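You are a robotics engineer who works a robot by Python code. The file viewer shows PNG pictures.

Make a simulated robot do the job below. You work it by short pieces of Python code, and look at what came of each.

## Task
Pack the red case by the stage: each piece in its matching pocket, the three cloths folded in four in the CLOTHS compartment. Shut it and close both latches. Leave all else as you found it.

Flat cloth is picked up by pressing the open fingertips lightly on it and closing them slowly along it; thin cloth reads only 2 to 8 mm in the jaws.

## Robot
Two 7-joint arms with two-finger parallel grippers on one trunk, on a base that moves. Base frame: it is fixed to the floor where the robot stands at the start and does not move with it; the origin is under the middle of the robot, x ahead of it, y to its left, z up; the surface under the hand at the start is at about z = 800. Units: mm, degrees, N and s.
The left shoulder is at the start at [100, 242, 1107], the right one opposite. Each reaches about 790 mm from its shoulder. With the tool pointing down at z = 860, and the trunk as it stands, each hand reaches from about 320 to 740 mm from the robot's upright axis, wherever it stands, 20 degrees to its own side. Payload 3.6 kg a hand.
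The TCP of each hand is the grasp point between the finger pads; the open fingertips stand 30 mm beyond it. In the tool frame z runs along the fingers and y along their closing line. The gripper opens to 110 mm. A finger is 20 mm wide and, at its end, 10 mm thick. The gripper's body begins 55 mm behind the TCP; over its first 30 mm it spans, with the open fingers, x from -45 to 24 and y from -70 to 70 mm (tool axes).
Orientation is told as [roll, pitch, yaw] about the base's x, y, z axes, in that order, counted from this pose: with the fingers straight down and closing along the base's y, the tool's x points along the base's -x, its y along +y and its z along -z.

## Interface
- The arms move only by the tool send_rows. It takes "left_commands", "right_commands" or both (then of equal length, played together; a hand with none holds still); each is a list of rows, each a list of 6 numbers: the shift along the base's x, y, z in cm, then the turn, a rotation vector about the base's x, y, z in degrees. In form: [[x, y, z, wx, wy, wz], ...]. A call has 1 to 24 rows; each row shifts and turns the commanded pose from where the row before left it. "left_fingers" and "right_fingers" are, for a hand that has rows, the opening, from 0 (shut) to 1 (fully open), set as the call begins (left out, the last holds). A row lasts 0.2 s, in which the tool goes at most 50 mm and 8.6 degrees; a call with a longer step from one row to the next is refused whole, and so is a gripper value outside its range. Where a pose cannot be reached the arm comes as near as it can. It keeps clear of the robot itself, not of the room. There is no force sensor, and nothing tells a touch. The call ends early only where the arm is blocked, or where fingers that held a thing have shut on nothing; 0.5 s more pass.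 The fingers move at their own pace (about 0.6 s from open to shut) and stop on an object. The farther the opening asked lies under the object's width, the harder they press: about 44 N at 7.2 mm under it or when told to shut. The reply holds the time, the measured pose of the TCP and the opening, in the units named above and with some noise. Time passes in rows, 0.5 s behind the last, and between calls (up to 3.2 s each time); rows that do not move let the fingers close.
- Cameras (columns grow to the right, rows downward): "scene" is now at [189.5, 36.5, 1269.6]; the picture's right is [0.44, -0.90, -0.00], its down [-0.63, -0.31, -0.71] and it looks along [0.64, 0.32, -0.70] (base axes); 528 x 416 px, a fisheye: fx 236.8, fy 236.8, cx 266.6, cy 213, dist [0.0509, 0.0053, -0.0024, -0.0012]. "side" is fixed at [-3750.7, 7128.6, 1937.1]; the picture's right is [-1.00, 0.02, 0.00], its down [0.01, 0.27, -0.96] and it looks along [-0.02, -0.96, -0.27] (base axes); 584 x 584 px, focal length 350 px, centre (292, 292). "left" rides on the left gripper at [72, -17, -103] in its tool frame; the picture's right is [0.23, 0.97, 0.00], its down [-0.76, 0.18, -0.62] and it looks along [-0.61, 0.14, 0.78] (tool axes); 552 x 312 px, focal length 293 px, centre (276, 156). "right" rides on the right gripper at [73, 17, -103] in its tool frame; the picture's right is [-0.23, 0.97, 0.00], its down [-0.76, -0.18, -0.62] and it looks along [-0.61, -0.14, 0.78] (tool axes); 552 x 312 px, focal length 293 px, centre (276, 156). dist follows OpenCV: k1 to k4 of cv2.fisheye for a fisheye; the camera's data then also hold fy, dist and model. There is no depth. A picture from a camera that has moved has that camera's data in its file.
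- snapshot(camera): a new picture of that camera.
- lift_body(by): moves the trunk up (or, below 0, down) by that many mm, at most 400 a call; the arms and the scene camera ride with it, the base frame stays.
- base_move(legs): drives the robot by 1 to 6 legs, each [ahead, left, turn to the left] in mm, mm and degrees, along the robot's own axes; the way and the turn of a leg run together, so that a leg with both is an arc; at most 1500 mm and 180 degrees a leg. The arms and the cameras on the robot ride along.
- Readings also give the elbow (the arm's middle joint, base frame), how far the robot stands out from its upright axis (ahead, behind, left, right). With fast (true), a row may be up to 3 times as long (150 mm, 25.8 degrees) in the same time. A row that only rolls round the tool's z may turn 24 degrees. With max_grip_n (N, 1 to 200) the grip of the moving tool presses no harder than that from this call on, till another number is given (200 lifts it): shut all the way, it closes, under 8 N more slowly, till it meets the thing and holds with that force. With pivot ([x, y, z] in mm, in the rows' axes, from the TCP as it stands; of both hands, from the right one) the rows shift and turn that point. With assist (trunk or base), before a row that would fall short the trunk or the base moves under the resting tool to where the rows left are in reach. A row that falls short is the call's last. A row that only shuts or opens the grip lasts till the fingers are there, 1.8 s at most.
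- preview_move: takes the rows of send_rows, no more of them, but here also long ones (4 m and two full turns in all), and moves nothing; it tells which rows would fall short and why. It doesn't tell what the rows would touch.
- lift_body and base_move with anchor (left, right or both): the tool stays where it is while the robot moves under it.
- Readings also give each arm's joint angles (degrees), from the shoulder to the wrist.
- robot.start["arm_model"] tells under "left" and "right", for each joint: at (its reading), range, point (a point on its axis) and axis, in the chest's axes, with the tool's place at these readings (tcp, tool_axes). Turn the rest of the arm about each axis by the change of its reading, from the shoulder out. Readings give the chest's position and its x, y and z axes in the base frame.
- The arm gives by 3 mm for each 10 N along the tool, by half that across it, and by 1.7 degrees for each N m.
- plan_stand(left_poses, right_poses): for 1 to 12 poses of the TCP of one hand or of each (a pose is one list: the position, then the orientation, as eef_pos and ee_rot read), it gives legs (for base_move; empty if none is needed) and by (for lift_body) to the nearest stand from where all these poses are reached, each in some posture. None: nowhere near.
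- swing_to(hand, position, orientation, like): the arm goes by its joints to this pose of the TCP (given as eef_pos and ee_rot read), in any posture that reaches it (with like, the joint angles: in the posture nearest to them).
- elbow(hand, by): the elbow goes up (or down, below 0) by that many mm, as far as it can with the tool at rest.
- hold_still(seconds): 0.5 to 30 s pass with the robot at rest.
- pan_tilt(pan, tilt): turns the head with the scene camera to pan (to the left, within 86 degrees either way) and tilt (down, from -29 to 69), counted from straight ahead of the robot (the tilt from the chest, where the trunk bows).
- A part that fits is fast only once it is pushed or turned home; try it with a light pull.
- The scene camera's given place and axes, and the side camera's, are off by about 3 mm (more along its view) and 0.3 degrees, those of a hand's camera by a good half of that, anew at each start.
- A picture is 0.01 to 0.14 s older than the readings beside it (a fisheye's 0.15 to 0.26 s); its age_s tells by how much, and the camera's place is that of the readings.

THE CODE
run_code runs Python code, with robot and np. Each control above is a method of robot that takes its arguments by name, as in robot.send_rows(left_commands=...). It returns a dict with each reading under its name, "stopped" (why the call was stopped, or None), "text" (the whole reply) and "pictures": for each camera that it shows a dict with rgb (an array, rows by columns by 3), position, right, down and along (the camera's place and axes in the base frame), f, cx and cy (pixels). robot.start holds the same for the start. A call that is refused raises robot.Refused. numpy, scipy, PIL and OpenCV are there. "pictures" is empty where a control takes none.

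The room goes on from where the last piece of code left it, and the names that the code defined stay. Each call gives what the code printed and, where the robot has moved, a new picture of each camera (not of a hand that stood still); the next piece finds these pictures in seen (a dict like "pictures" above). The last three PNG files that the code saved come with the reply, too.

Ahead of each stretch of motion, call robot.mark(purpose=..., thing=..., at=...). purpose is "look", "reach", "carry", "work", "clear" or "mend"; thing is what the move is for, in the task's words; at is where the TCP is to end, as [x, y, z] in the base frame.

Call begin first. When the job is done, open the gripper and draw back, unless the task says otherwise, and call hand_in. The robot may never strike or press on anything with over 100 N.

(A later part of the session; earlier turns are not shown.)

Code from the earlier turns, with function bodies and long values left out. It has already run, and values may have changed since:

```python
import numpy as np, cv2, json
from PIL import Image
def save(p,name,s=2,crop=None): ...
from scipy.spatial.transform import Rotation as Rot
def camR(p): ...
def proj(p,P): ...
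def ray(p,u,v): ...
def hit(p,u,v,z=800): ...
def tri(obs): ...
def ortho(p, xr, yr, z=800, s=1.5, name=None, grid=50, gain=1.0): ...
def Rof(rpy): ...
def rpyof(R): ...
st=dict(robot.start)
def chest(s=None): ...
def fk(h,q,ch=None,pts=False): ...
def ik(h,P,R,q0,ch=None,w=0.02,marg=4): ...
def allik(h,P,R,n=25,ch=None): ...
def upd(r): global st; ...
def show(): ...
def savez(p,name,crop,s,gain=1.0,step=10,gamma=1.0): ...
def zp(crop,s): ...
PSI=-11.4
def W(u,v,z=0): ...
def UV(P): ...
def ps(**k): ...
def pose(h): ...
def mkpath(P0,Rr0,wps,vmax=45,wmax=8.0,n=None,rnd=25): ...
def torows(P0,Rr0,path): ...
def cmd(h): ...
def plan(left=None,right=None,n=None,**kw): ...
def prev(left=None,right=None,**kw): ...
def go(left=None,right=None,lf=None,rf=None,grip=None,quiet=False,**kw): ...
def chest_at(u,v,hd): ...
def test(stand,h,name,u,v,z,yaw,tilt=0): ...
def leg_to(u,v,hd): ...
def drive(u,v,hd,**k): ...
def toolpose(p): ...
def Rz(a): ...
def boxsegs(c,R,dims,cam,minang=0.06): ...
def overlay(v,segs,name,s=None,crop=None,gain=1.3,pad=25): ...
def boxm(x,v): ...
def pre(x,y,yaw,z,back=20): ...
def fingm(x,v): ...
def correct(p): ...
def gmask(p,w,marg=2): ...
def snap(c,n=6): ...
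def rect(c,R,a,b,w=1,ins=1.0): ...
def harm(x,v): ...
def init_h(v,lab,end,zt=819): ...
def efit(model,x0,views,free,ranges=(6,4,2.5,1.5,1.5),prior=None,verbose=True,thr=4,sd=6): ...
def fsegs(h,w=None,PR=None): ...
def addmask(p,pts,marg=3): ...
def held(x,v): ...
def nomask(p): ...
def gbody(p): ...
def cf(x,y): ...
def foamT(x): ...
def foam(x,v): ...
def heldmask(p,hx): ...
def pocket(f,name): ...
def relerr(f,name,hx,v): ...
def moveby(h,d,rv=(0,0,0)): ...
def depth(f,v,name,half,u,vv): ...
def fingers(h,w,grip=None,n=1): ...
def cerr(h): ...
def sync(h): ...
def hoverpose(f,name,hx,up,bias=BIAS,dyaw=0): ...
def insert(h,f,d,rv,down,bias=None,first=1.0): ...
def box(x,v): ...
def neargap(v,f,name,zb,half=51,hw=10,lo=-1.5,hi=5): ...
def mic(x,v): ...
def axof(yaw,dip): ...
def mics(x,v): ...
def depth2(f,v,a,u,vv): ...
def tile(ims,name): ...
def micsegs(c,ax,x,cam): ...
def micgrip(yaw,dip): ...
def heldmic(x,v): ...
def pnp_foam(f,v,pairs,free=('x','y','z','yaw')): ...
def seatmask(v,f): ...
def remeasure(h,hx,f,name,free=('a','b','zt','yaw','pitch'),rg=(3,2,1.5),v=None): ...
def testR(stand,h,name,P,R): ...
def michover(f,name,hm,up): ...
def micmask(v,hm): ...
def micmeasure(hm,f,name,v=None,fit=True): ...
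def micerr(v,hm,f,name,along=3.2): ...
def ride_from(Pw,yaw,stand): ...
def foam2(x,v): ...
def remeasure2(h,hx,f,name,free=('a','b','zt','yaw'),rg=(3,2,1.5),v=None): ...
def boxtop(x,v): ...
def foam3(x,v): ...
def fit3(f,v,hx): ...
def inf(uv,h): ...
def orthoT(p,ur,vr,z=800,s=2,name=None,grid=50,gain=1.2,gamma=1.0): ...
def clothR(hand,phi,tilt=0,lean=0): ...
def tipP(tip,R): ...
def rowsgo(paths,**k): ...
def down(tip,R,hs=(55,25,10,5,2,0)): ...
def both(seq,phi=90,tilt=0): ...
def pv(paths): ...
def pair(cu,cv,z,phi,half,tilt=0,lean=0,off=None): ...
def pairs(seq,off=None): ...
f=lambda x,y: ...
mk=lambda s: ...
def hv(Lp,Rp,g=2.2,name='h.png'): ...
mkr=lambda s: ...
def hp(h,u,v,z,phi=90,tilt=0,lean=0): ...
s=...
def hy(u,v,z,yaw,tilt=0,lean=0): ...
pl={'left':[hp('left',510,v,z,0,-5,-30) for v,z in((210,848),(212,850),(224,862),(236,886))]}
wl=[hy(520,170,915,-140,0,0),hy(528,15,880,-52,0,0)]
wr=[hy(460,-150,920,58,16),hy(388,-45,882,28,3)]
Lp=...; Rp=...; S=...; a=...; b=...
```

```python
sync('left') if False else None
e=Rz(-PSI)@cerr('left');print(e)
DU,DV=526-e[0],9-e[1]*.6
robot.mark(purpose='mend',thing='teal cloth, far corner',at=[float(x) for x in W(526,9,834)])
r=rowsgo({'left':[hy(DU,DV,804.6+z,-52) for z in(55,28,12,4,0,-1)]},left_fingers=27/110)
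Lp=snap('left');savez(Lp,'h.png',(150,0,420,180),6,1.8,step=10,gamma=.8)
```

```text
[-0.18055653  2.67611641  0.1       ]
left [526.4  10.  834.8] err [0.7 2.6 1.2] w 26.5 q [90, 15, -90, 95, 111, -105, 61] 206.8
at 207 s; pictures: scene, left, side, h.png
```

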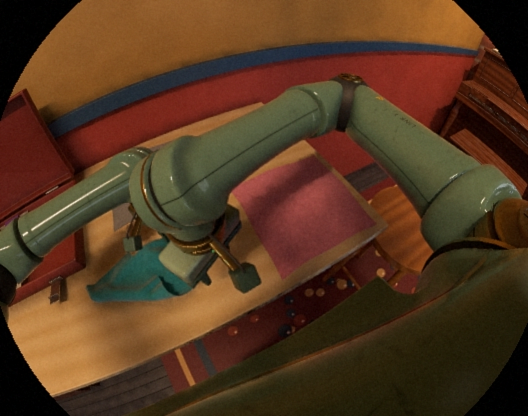

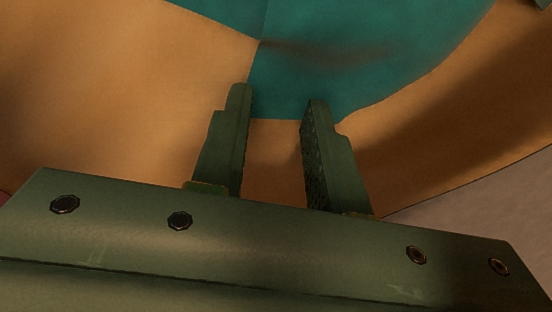

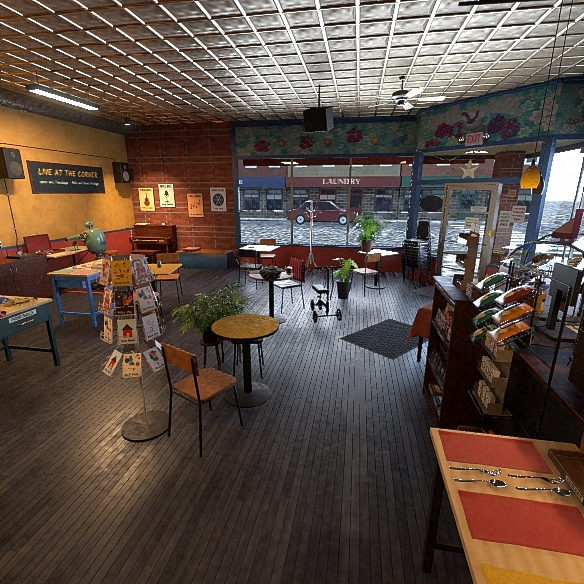

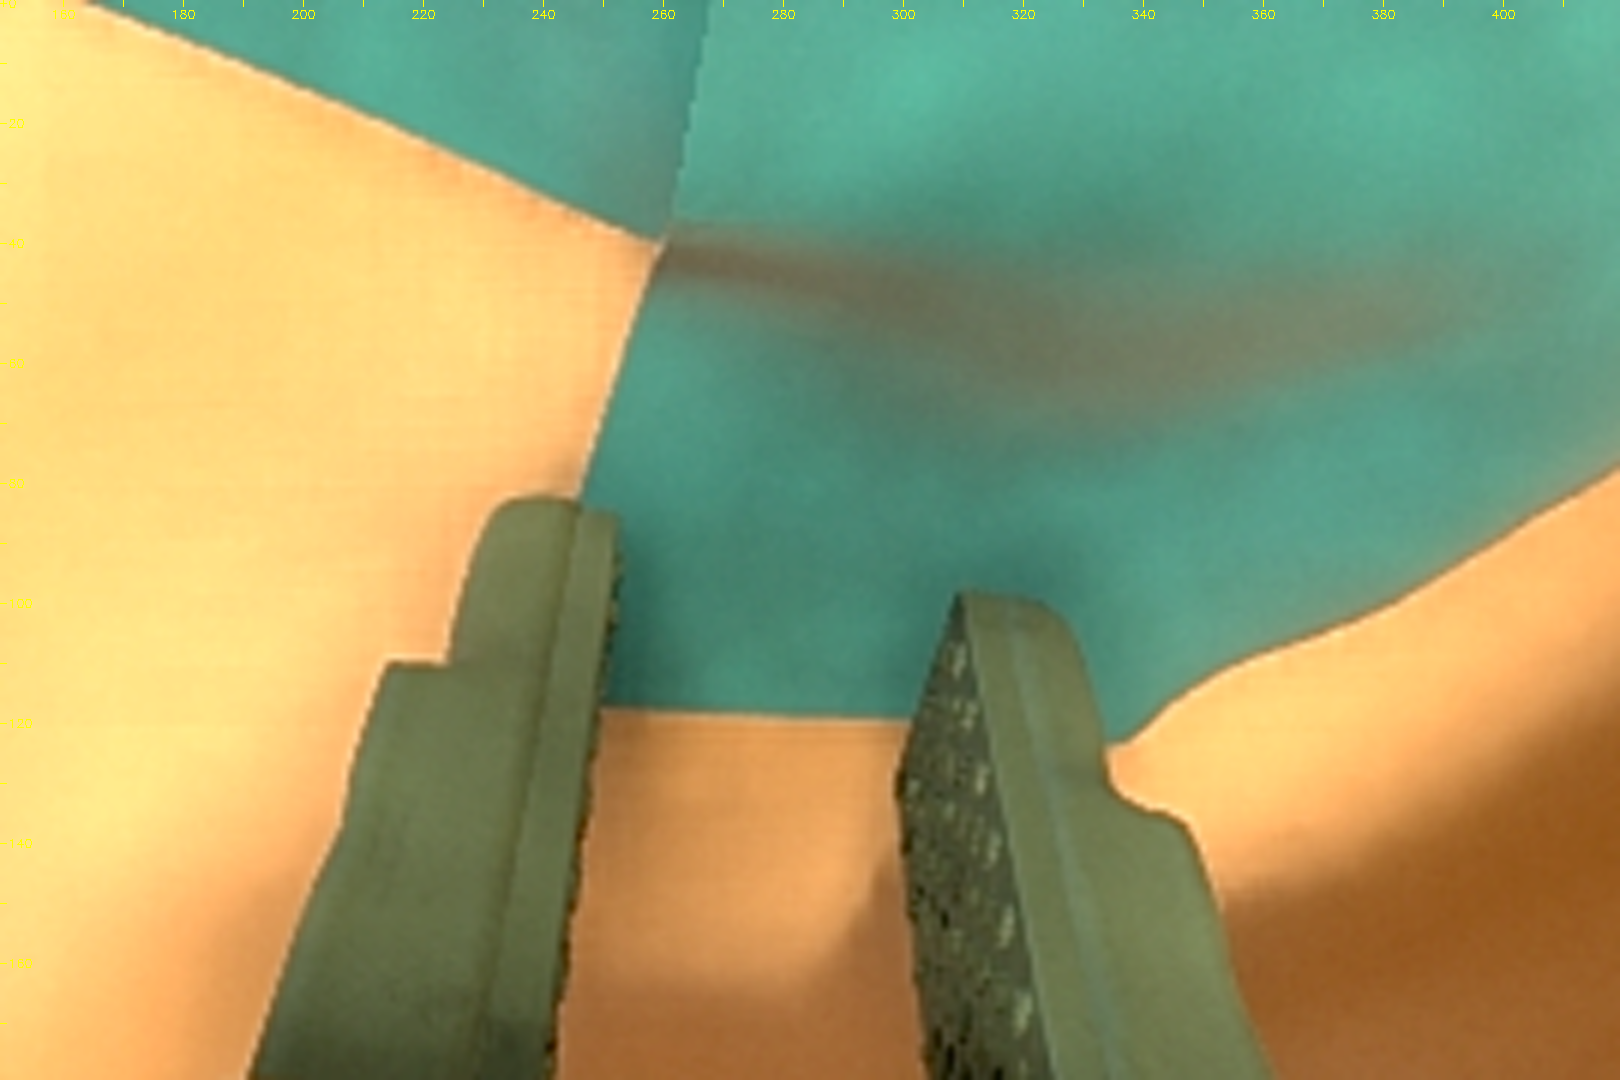

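```python
P=hy(DU,DV,804.6-1.7,-52)
r=rowsgo({'left':[P]*4},left_fingers=0,max_grip_n=7.5)
Lp=snap('left');savez(Lp,'h.png',(150,0,420,180),6,1.8,step=10,gamma=.8)
```

```text
left [526.1   9.9 834.8] err [0.4 2.5 1.9] w 5.3 q [91, 15, -91, 95, 111, -105, 61] 208.9
at 209 s; pictures: scene, left, side, h.png
```

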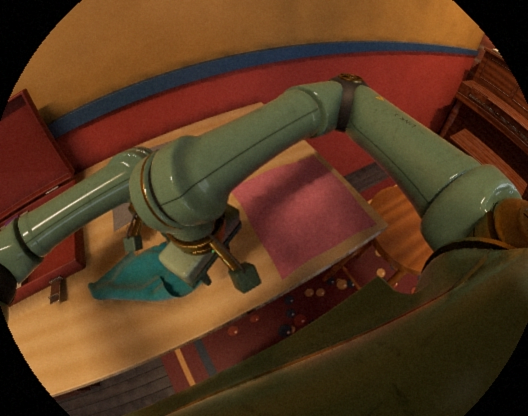

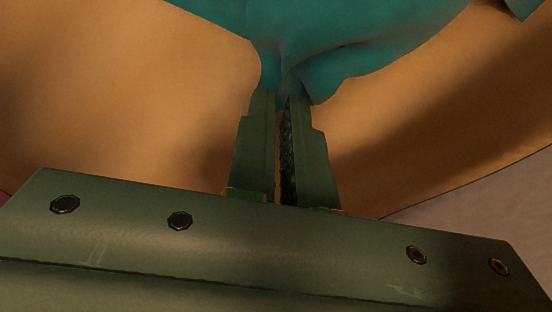

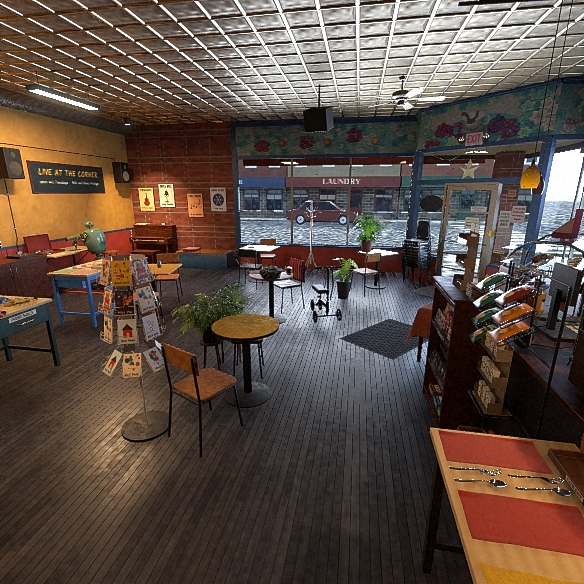

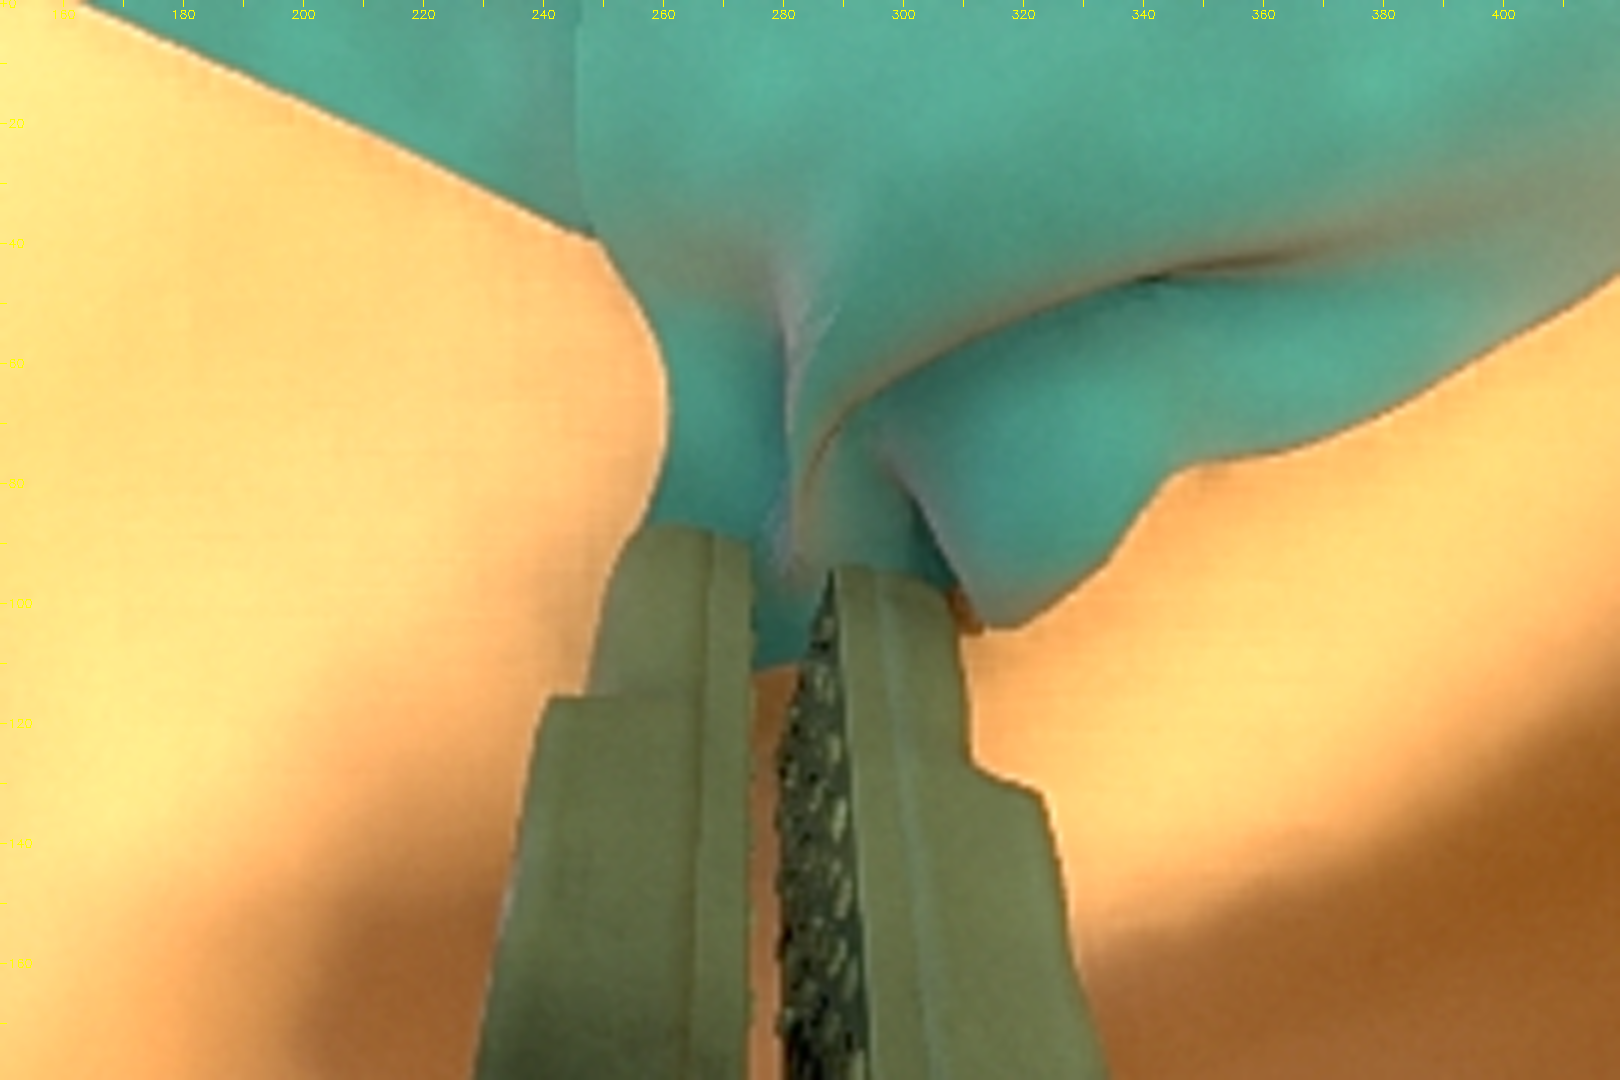

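```python
r=rowsgo({'left':[P,hy(DU,DV,805,-52)]},left_fingers=0,max_grip_n=25)
if st['left_grip_width']>1.5:
    wl=[hy(535,12,845,-54),hy(600,25,880,-75)]
    wr=[hy(395,-30,878,25,2),hy(422,12,858,20,0)]
    if 'short' not in prev(left=wl,right=wr,vmax=22):
        r=go(left=wl,right=wr,vmax=22,rf=36)
    S=snap('scene');Rp=snap('right');Lp=snap('left')
    orthoT(Rp,(380,600),(-60,140),z=802,s=4,grid=20,gain=1.8,name='a.png');hv(Lp,Rp,1.8)
```

```text
left [526.8   9.8 835.6] err [1.  2.3 0.6] w 5.1 q [91, 15, -91, 95, 111, -105, 61] 209.9
7 every row is in reach
left [593.6, -91.7, 910.4] [0.1, -0.1, -86.3] err [0.5 2.4 0.4] w 1.5 q [97, 13, -83, 80, 121, -116, 29] t 211.8
right [416.9, -70.1, 889.5] [0.0, 0.0, 8.8] err [0.9 1.5 1.5] w 36.4 q [93, 10, -87, 112, 120, -116, 121] t 211.8
at 212 s; pictures: scene, right, left, side, a.png, h.png
```

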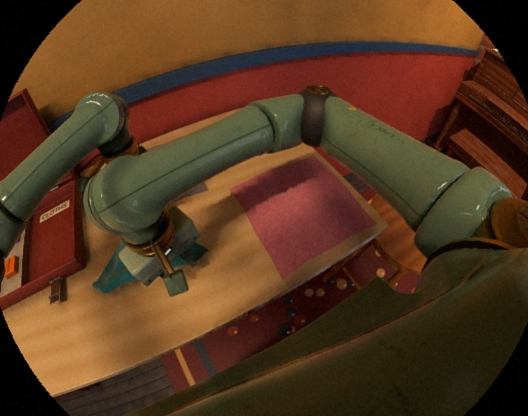

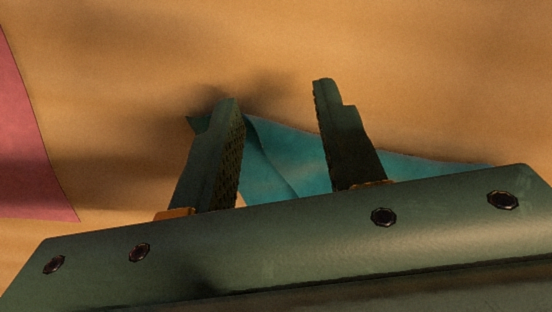

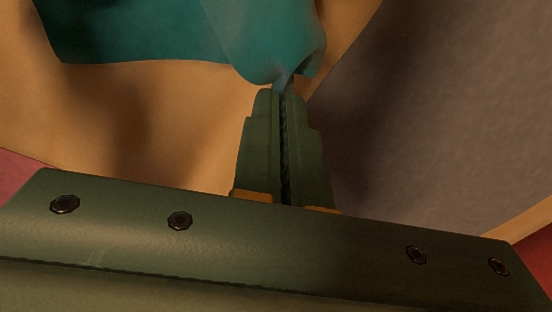

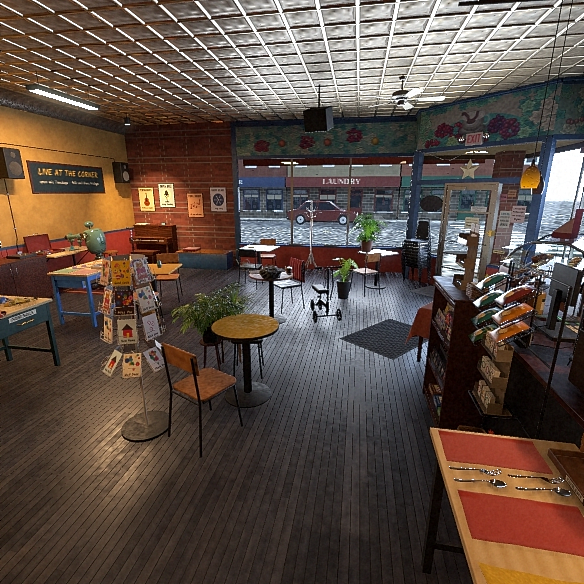

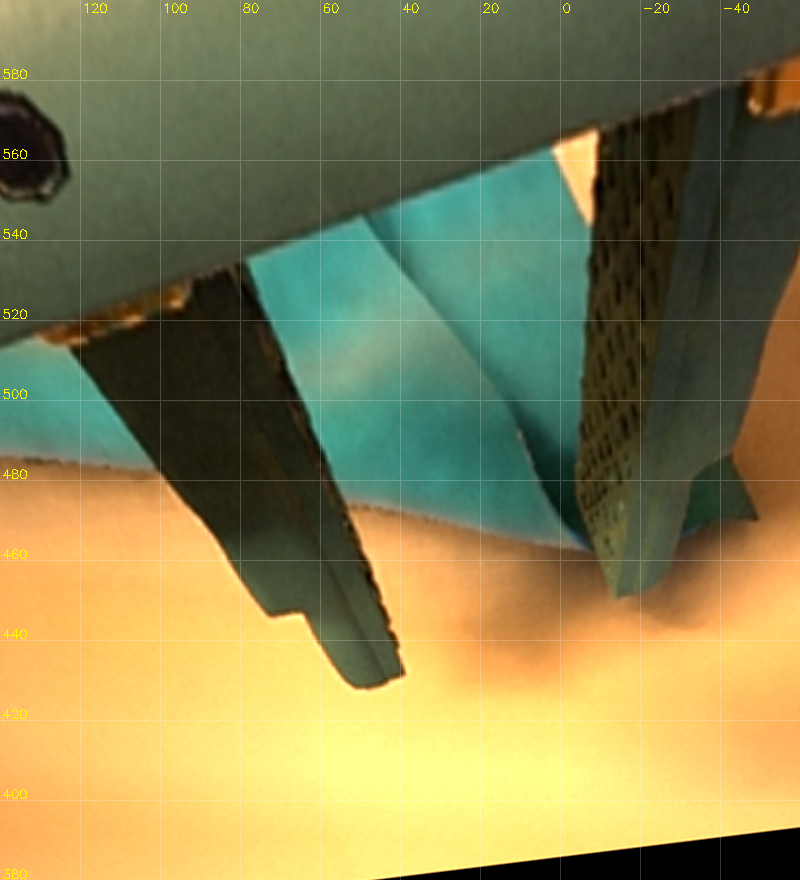

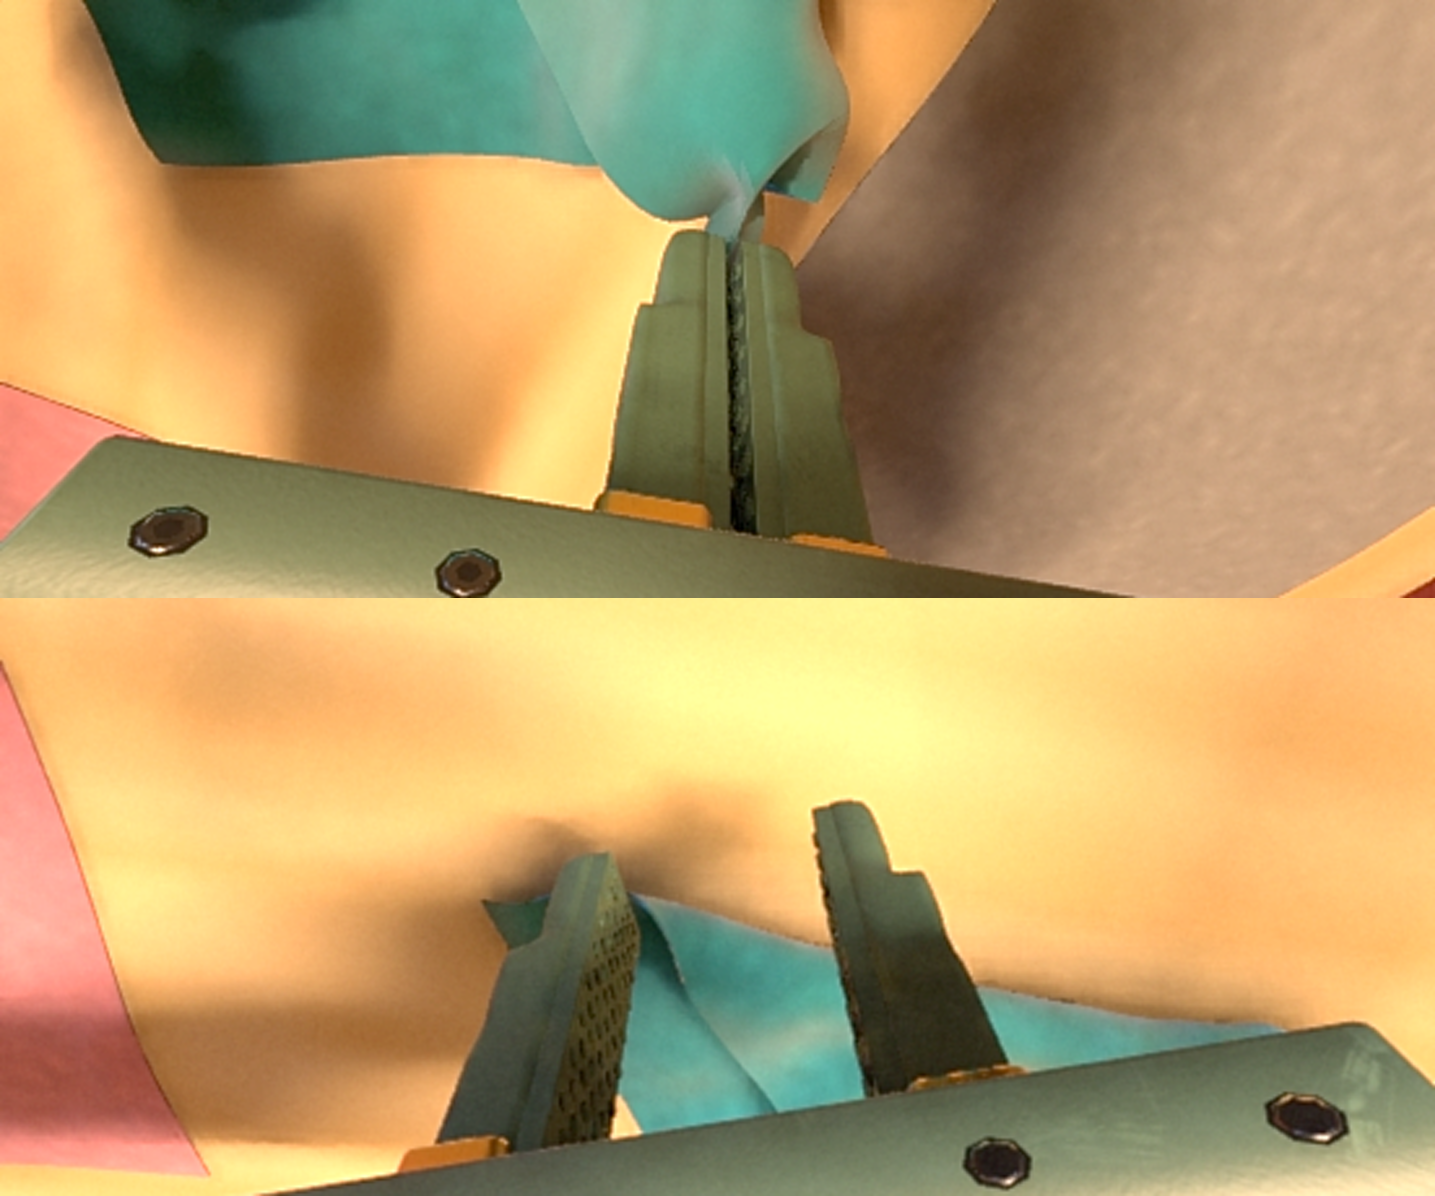

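```python
print(UV(hit(Lp,62,62,804)).round(1),UV(hit(Lp,230,63,804)).round(1),UV(hit(Lp,32,0,804)).round(1))
robot.mark(purpose='mend',thing='teal cloth, near corner',at=[float(x) for x in W(487,-19,831)])
wr=[hy(470,-12,850,27,3),hy(486,-20,826,29,4)]
if 'short' not in prev(right=wr,vmax=30): r=go(right=wr,vmax=30,rf=30)
Rp=snap('right');Lp=snap('left')
orthoT(Rp,(420,560),(-80,60),z=802,s=6,grid=20,gain=2.2,name='a.png');hv(Lp,Rp,2.0)
```

```text
[465.8 -51.1 804. ] [574.4   6.3 804. ] [445.8 -15.6 804. ]
5 every row is in reach
right [470.9, -114.5, 857.3] [-0.1, -3.9, 17.4] err [0.4 1.8 1.4] w 31.5 q [84, 17, -82, 108, 110, -118, 100] t 213.2
at 213 s; pictures: scene, right, side, a.png, h.png
```

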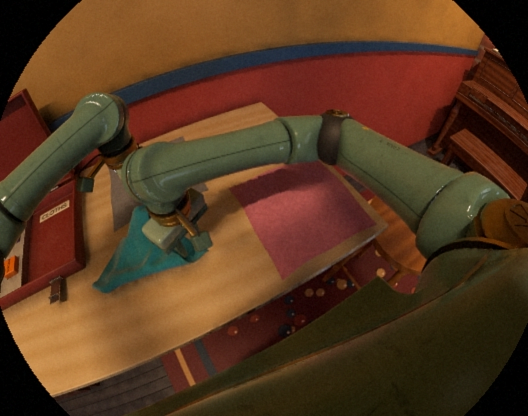

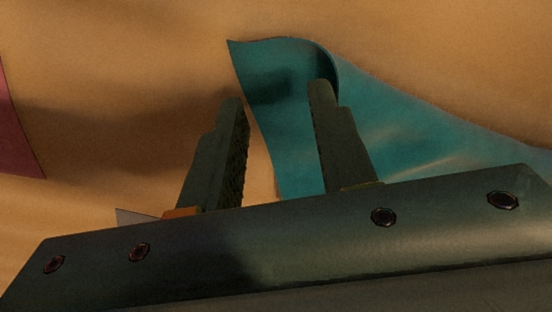

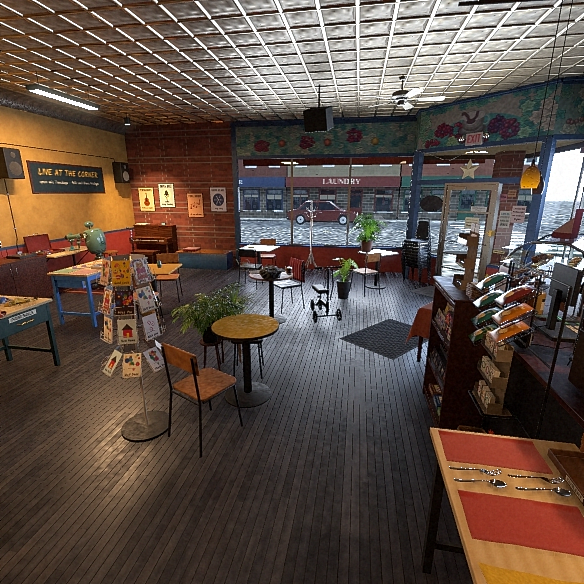

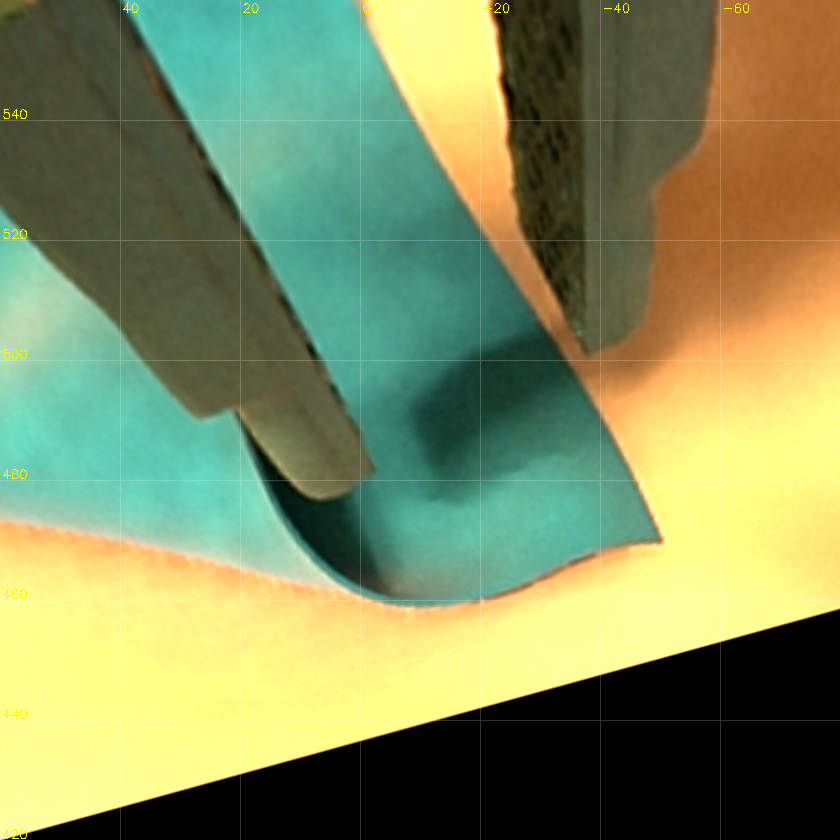

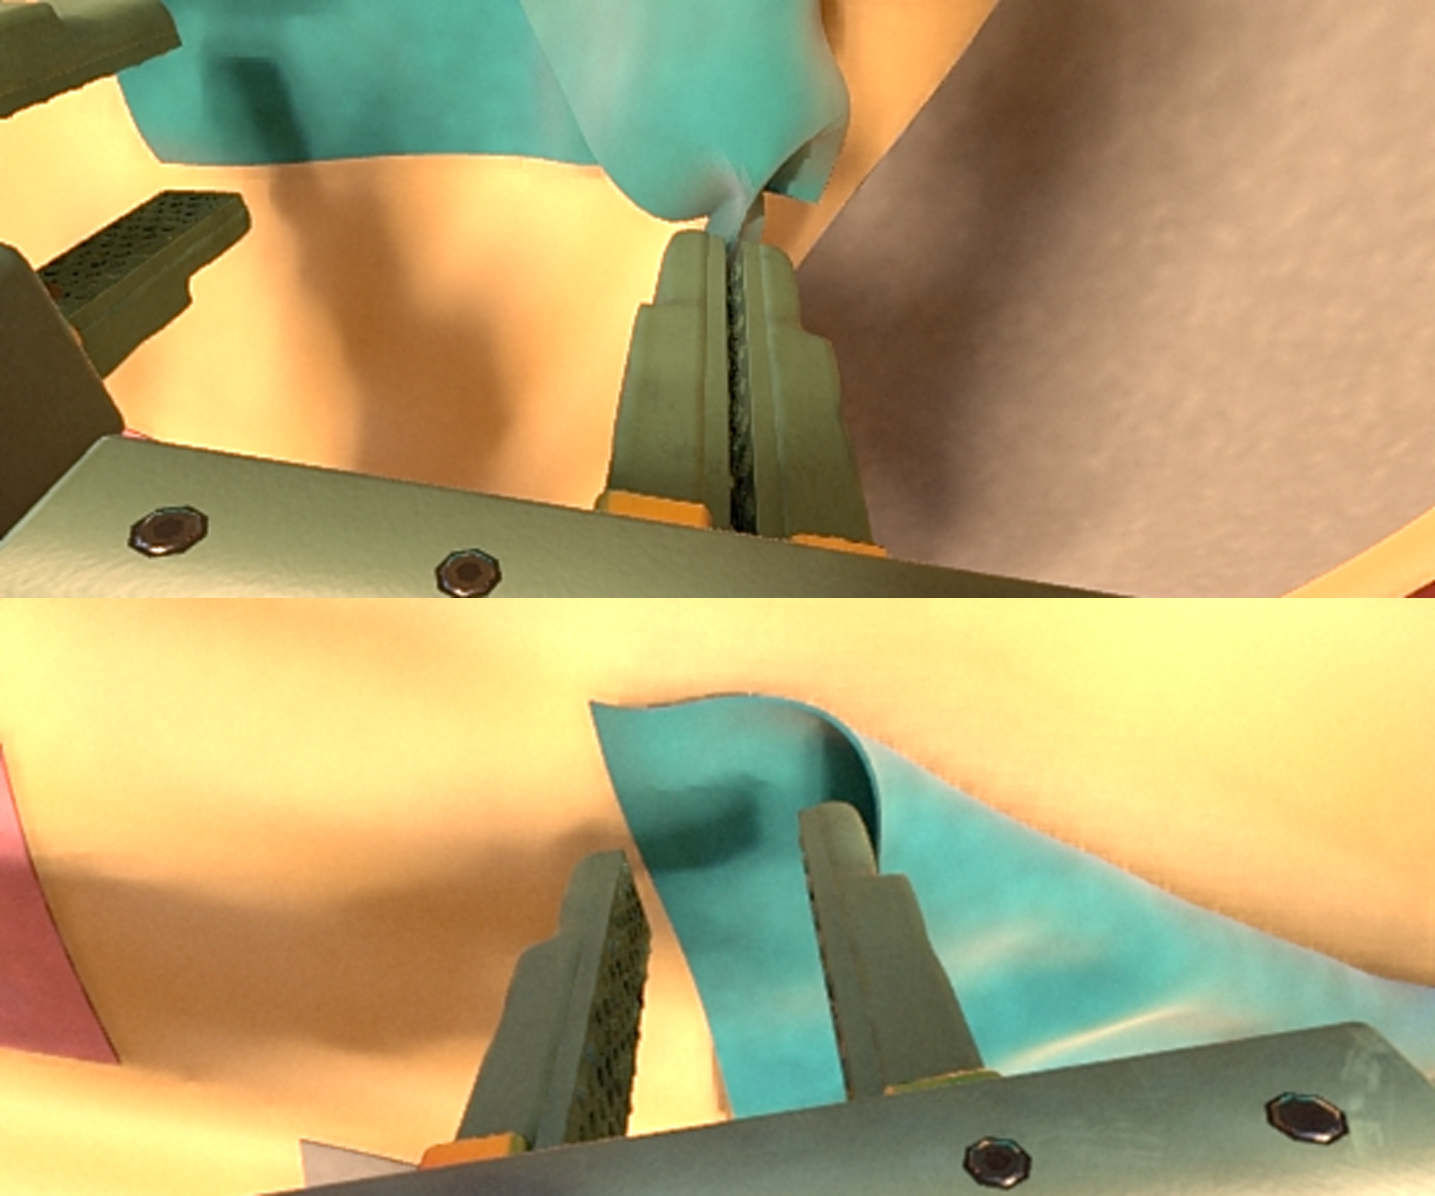

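```python
r=rowsgo({'right':[hy(485.5,-19.5,800.8+z,29,4) for z in(10,3,-0.5,-1.2)]})
if cerr('right')[2]<1.7:
    print('more')
P=hy(485.5,-19.5,800.8-1.2-max(0,2.2-cerr('right')[2]),29,4)
r=rowsgo({'right':[P]*5},right_fingers=0,max_grip_n=7.5)
Rp=snap('right');savez(Rp,'h.png',(150,0,420,180),6,2.0,step=10,gamma=.8)
```

```text
right [484.2 -18.1 830.6] err [1.  2.2 1.1] w 28.4 q [80, 16, -83, 106, 105, -116, 96] 214.6
more
right [483.9 -18.6 830.5] err [0.6 1.8 2.1] w 2.0 q [80, 17, -83, 107, 105, -116, 97] 216.5
at 217 s; pictures: scene, right, side, h.png
```

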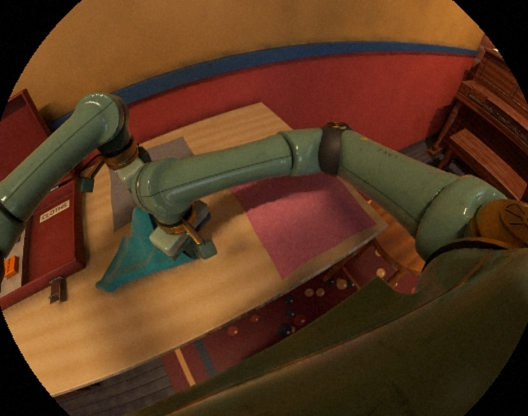

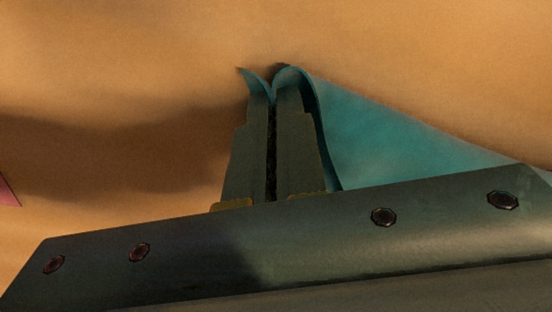

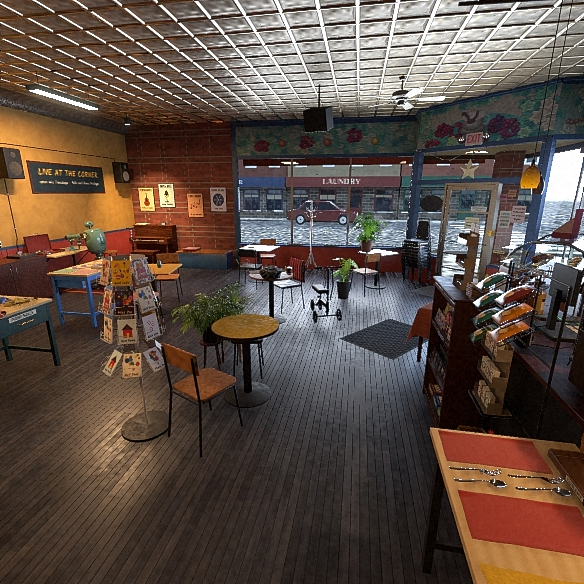

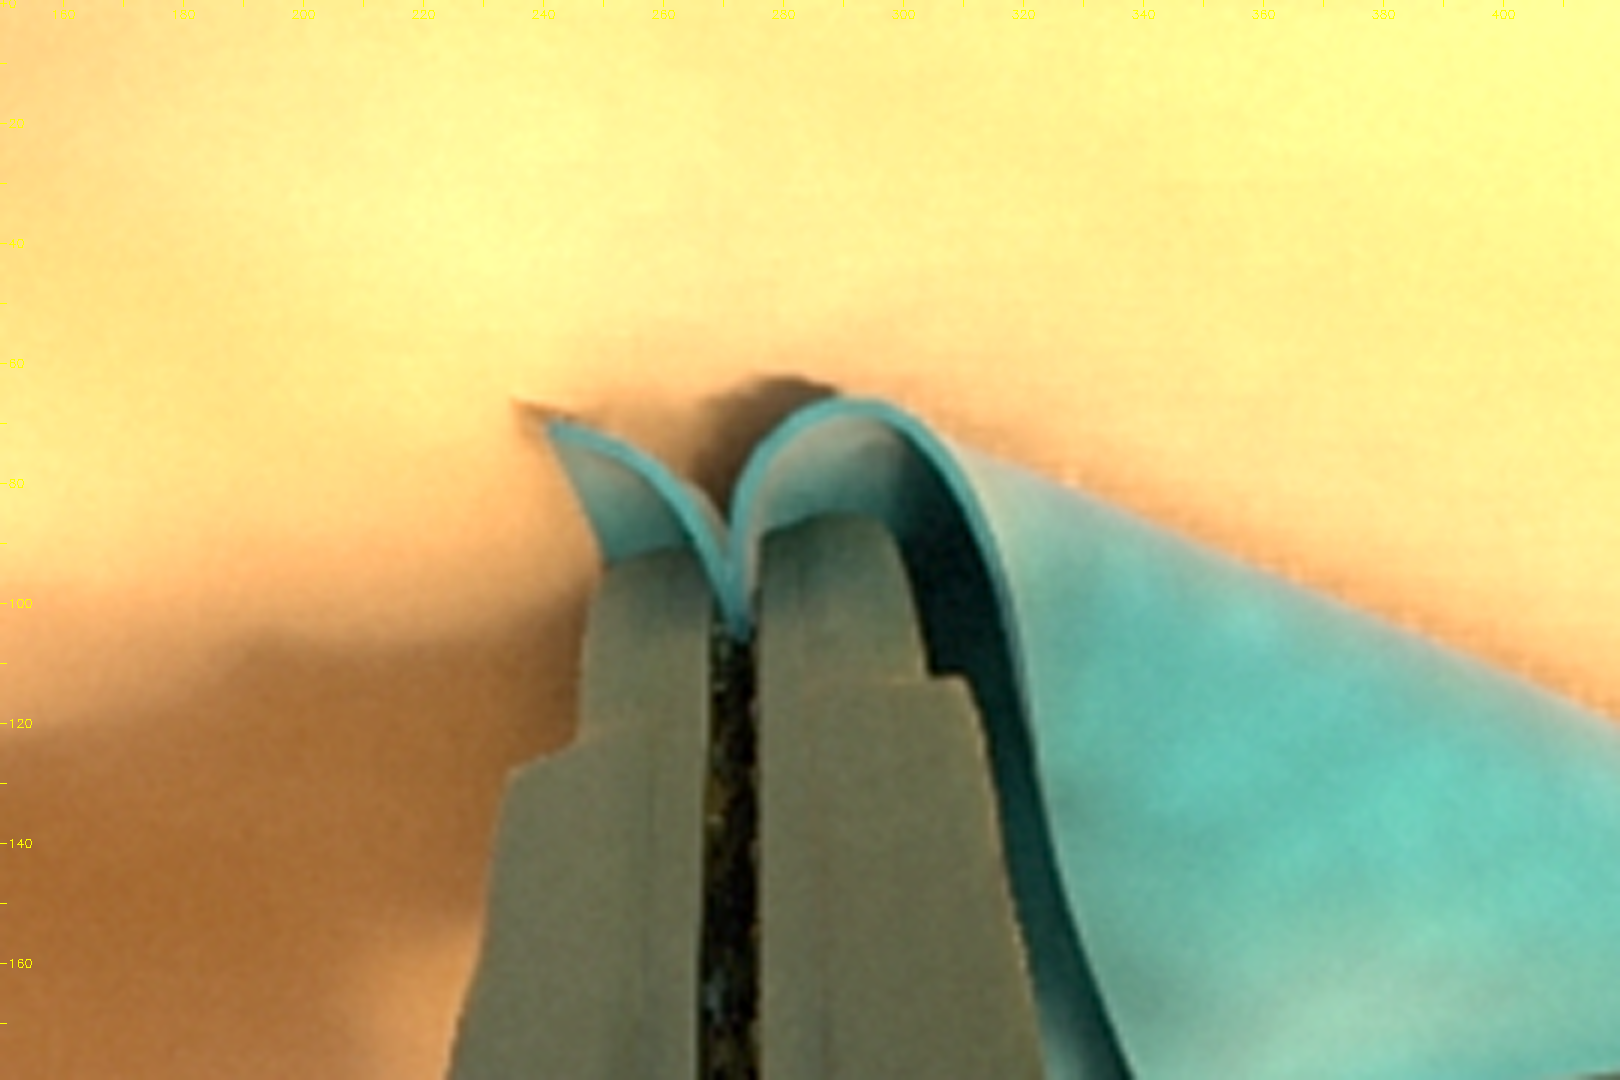

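```python
wl=[hy(585,35,930,-82,0),hy(577,60,1075,-90,-12,-15)]
wr=[hy(455,-5,880,22,2),hy(400,35,990,8,0,-8),hy(380,60,1072,0,0,-14)]
print([Rz(-PSI)@w[1][:,2] for w in(wl[-1],wr[-1])])
t=prev(left=wl,right=wr,vmax=32)
for s in[(42,115,0)]:
    for z,v in((1075,190),(900,90),(830,180)):
        testR(s,'left',z,*hy(577,v,z,-90,0,0));testR(s,'right',z,*hy(378,v,z,0,0,0))
```

```text
[array([ 0.25316323,  0.20791169, -0.94481803]), array([-1.71034639e-18,  2.41921896e-01, -9.70295726e-01])]
11 every row is in reach
(42, 115, 0) left 1075 [ 125.   18.  -89.   78.  155. -128.   18.] 0.0 0.0
(42, 115, 0) right 1075 [147.   0. -96.  98. 163. -96. 121.] 0.0 0.0
(42, 115, 0) left 900 [ 104.    4.  -89.   75.  127. -111.   17.] 0.0 0.0
(42, 115, 0) right 900 [ 125.   15. -106.  127.  125.  -83.  131.] 0.0 0.0
(42, 115, 0) left 830 [  96.   20.  -91.   87.  117. -105.   11.] 0.0 0.0
(42, 115, 0) right 830 [ 110.   -2. -106.  110.  116.  -85.  136.] 0.0 0.0
at 217 s; pictures: scene, side
```

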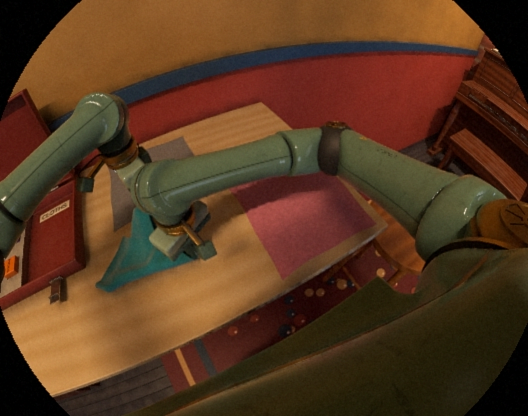

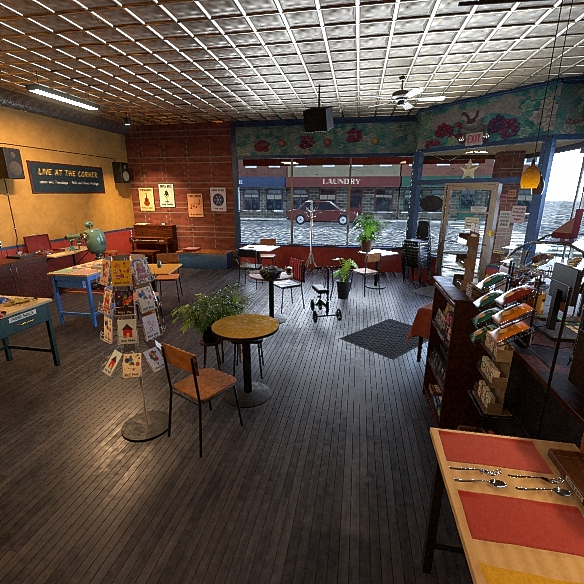

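```python
wl=[hy(585,35,930,-82,0),hy(577,60,1075,-90,-12,-4)]
robot.mark(purpose='mend',thing='teal cloth',at=[float(x) for x in W(478,60,1105)])
if 'short' not in prev(left=wl,right=wr,vmax=30):
    r=go(left=wl,right=wr,vmax=30,lf=0,rf=0,grip=35)
S=snap('scene');Rp=snap('right');Lp=snap('left')
hv(Lp,Rp,1.8);savez(S,'sc.png',(20,60,320,360),4,1.5,step=10,gamma=.85)
```

```text
12 every row is in reach
left [575.0, -58.6, 1104.1] [4.0, 12.0, -100.6] err [ 0.8  2.3 -0.2] w 1.4 q [126, 12, -90, 78, 156, -139, 30] t 219.6
right [383.7, -21.8, 1102.3] [14.0, -0.2, -11.1] err [0.8 1.6 1.2] w 1.9 q [120, 8, -71, 111, 144, -109, 143] t 219.6
at 220 s; pictures: scene, right, left, side, h.png, sc.png
```

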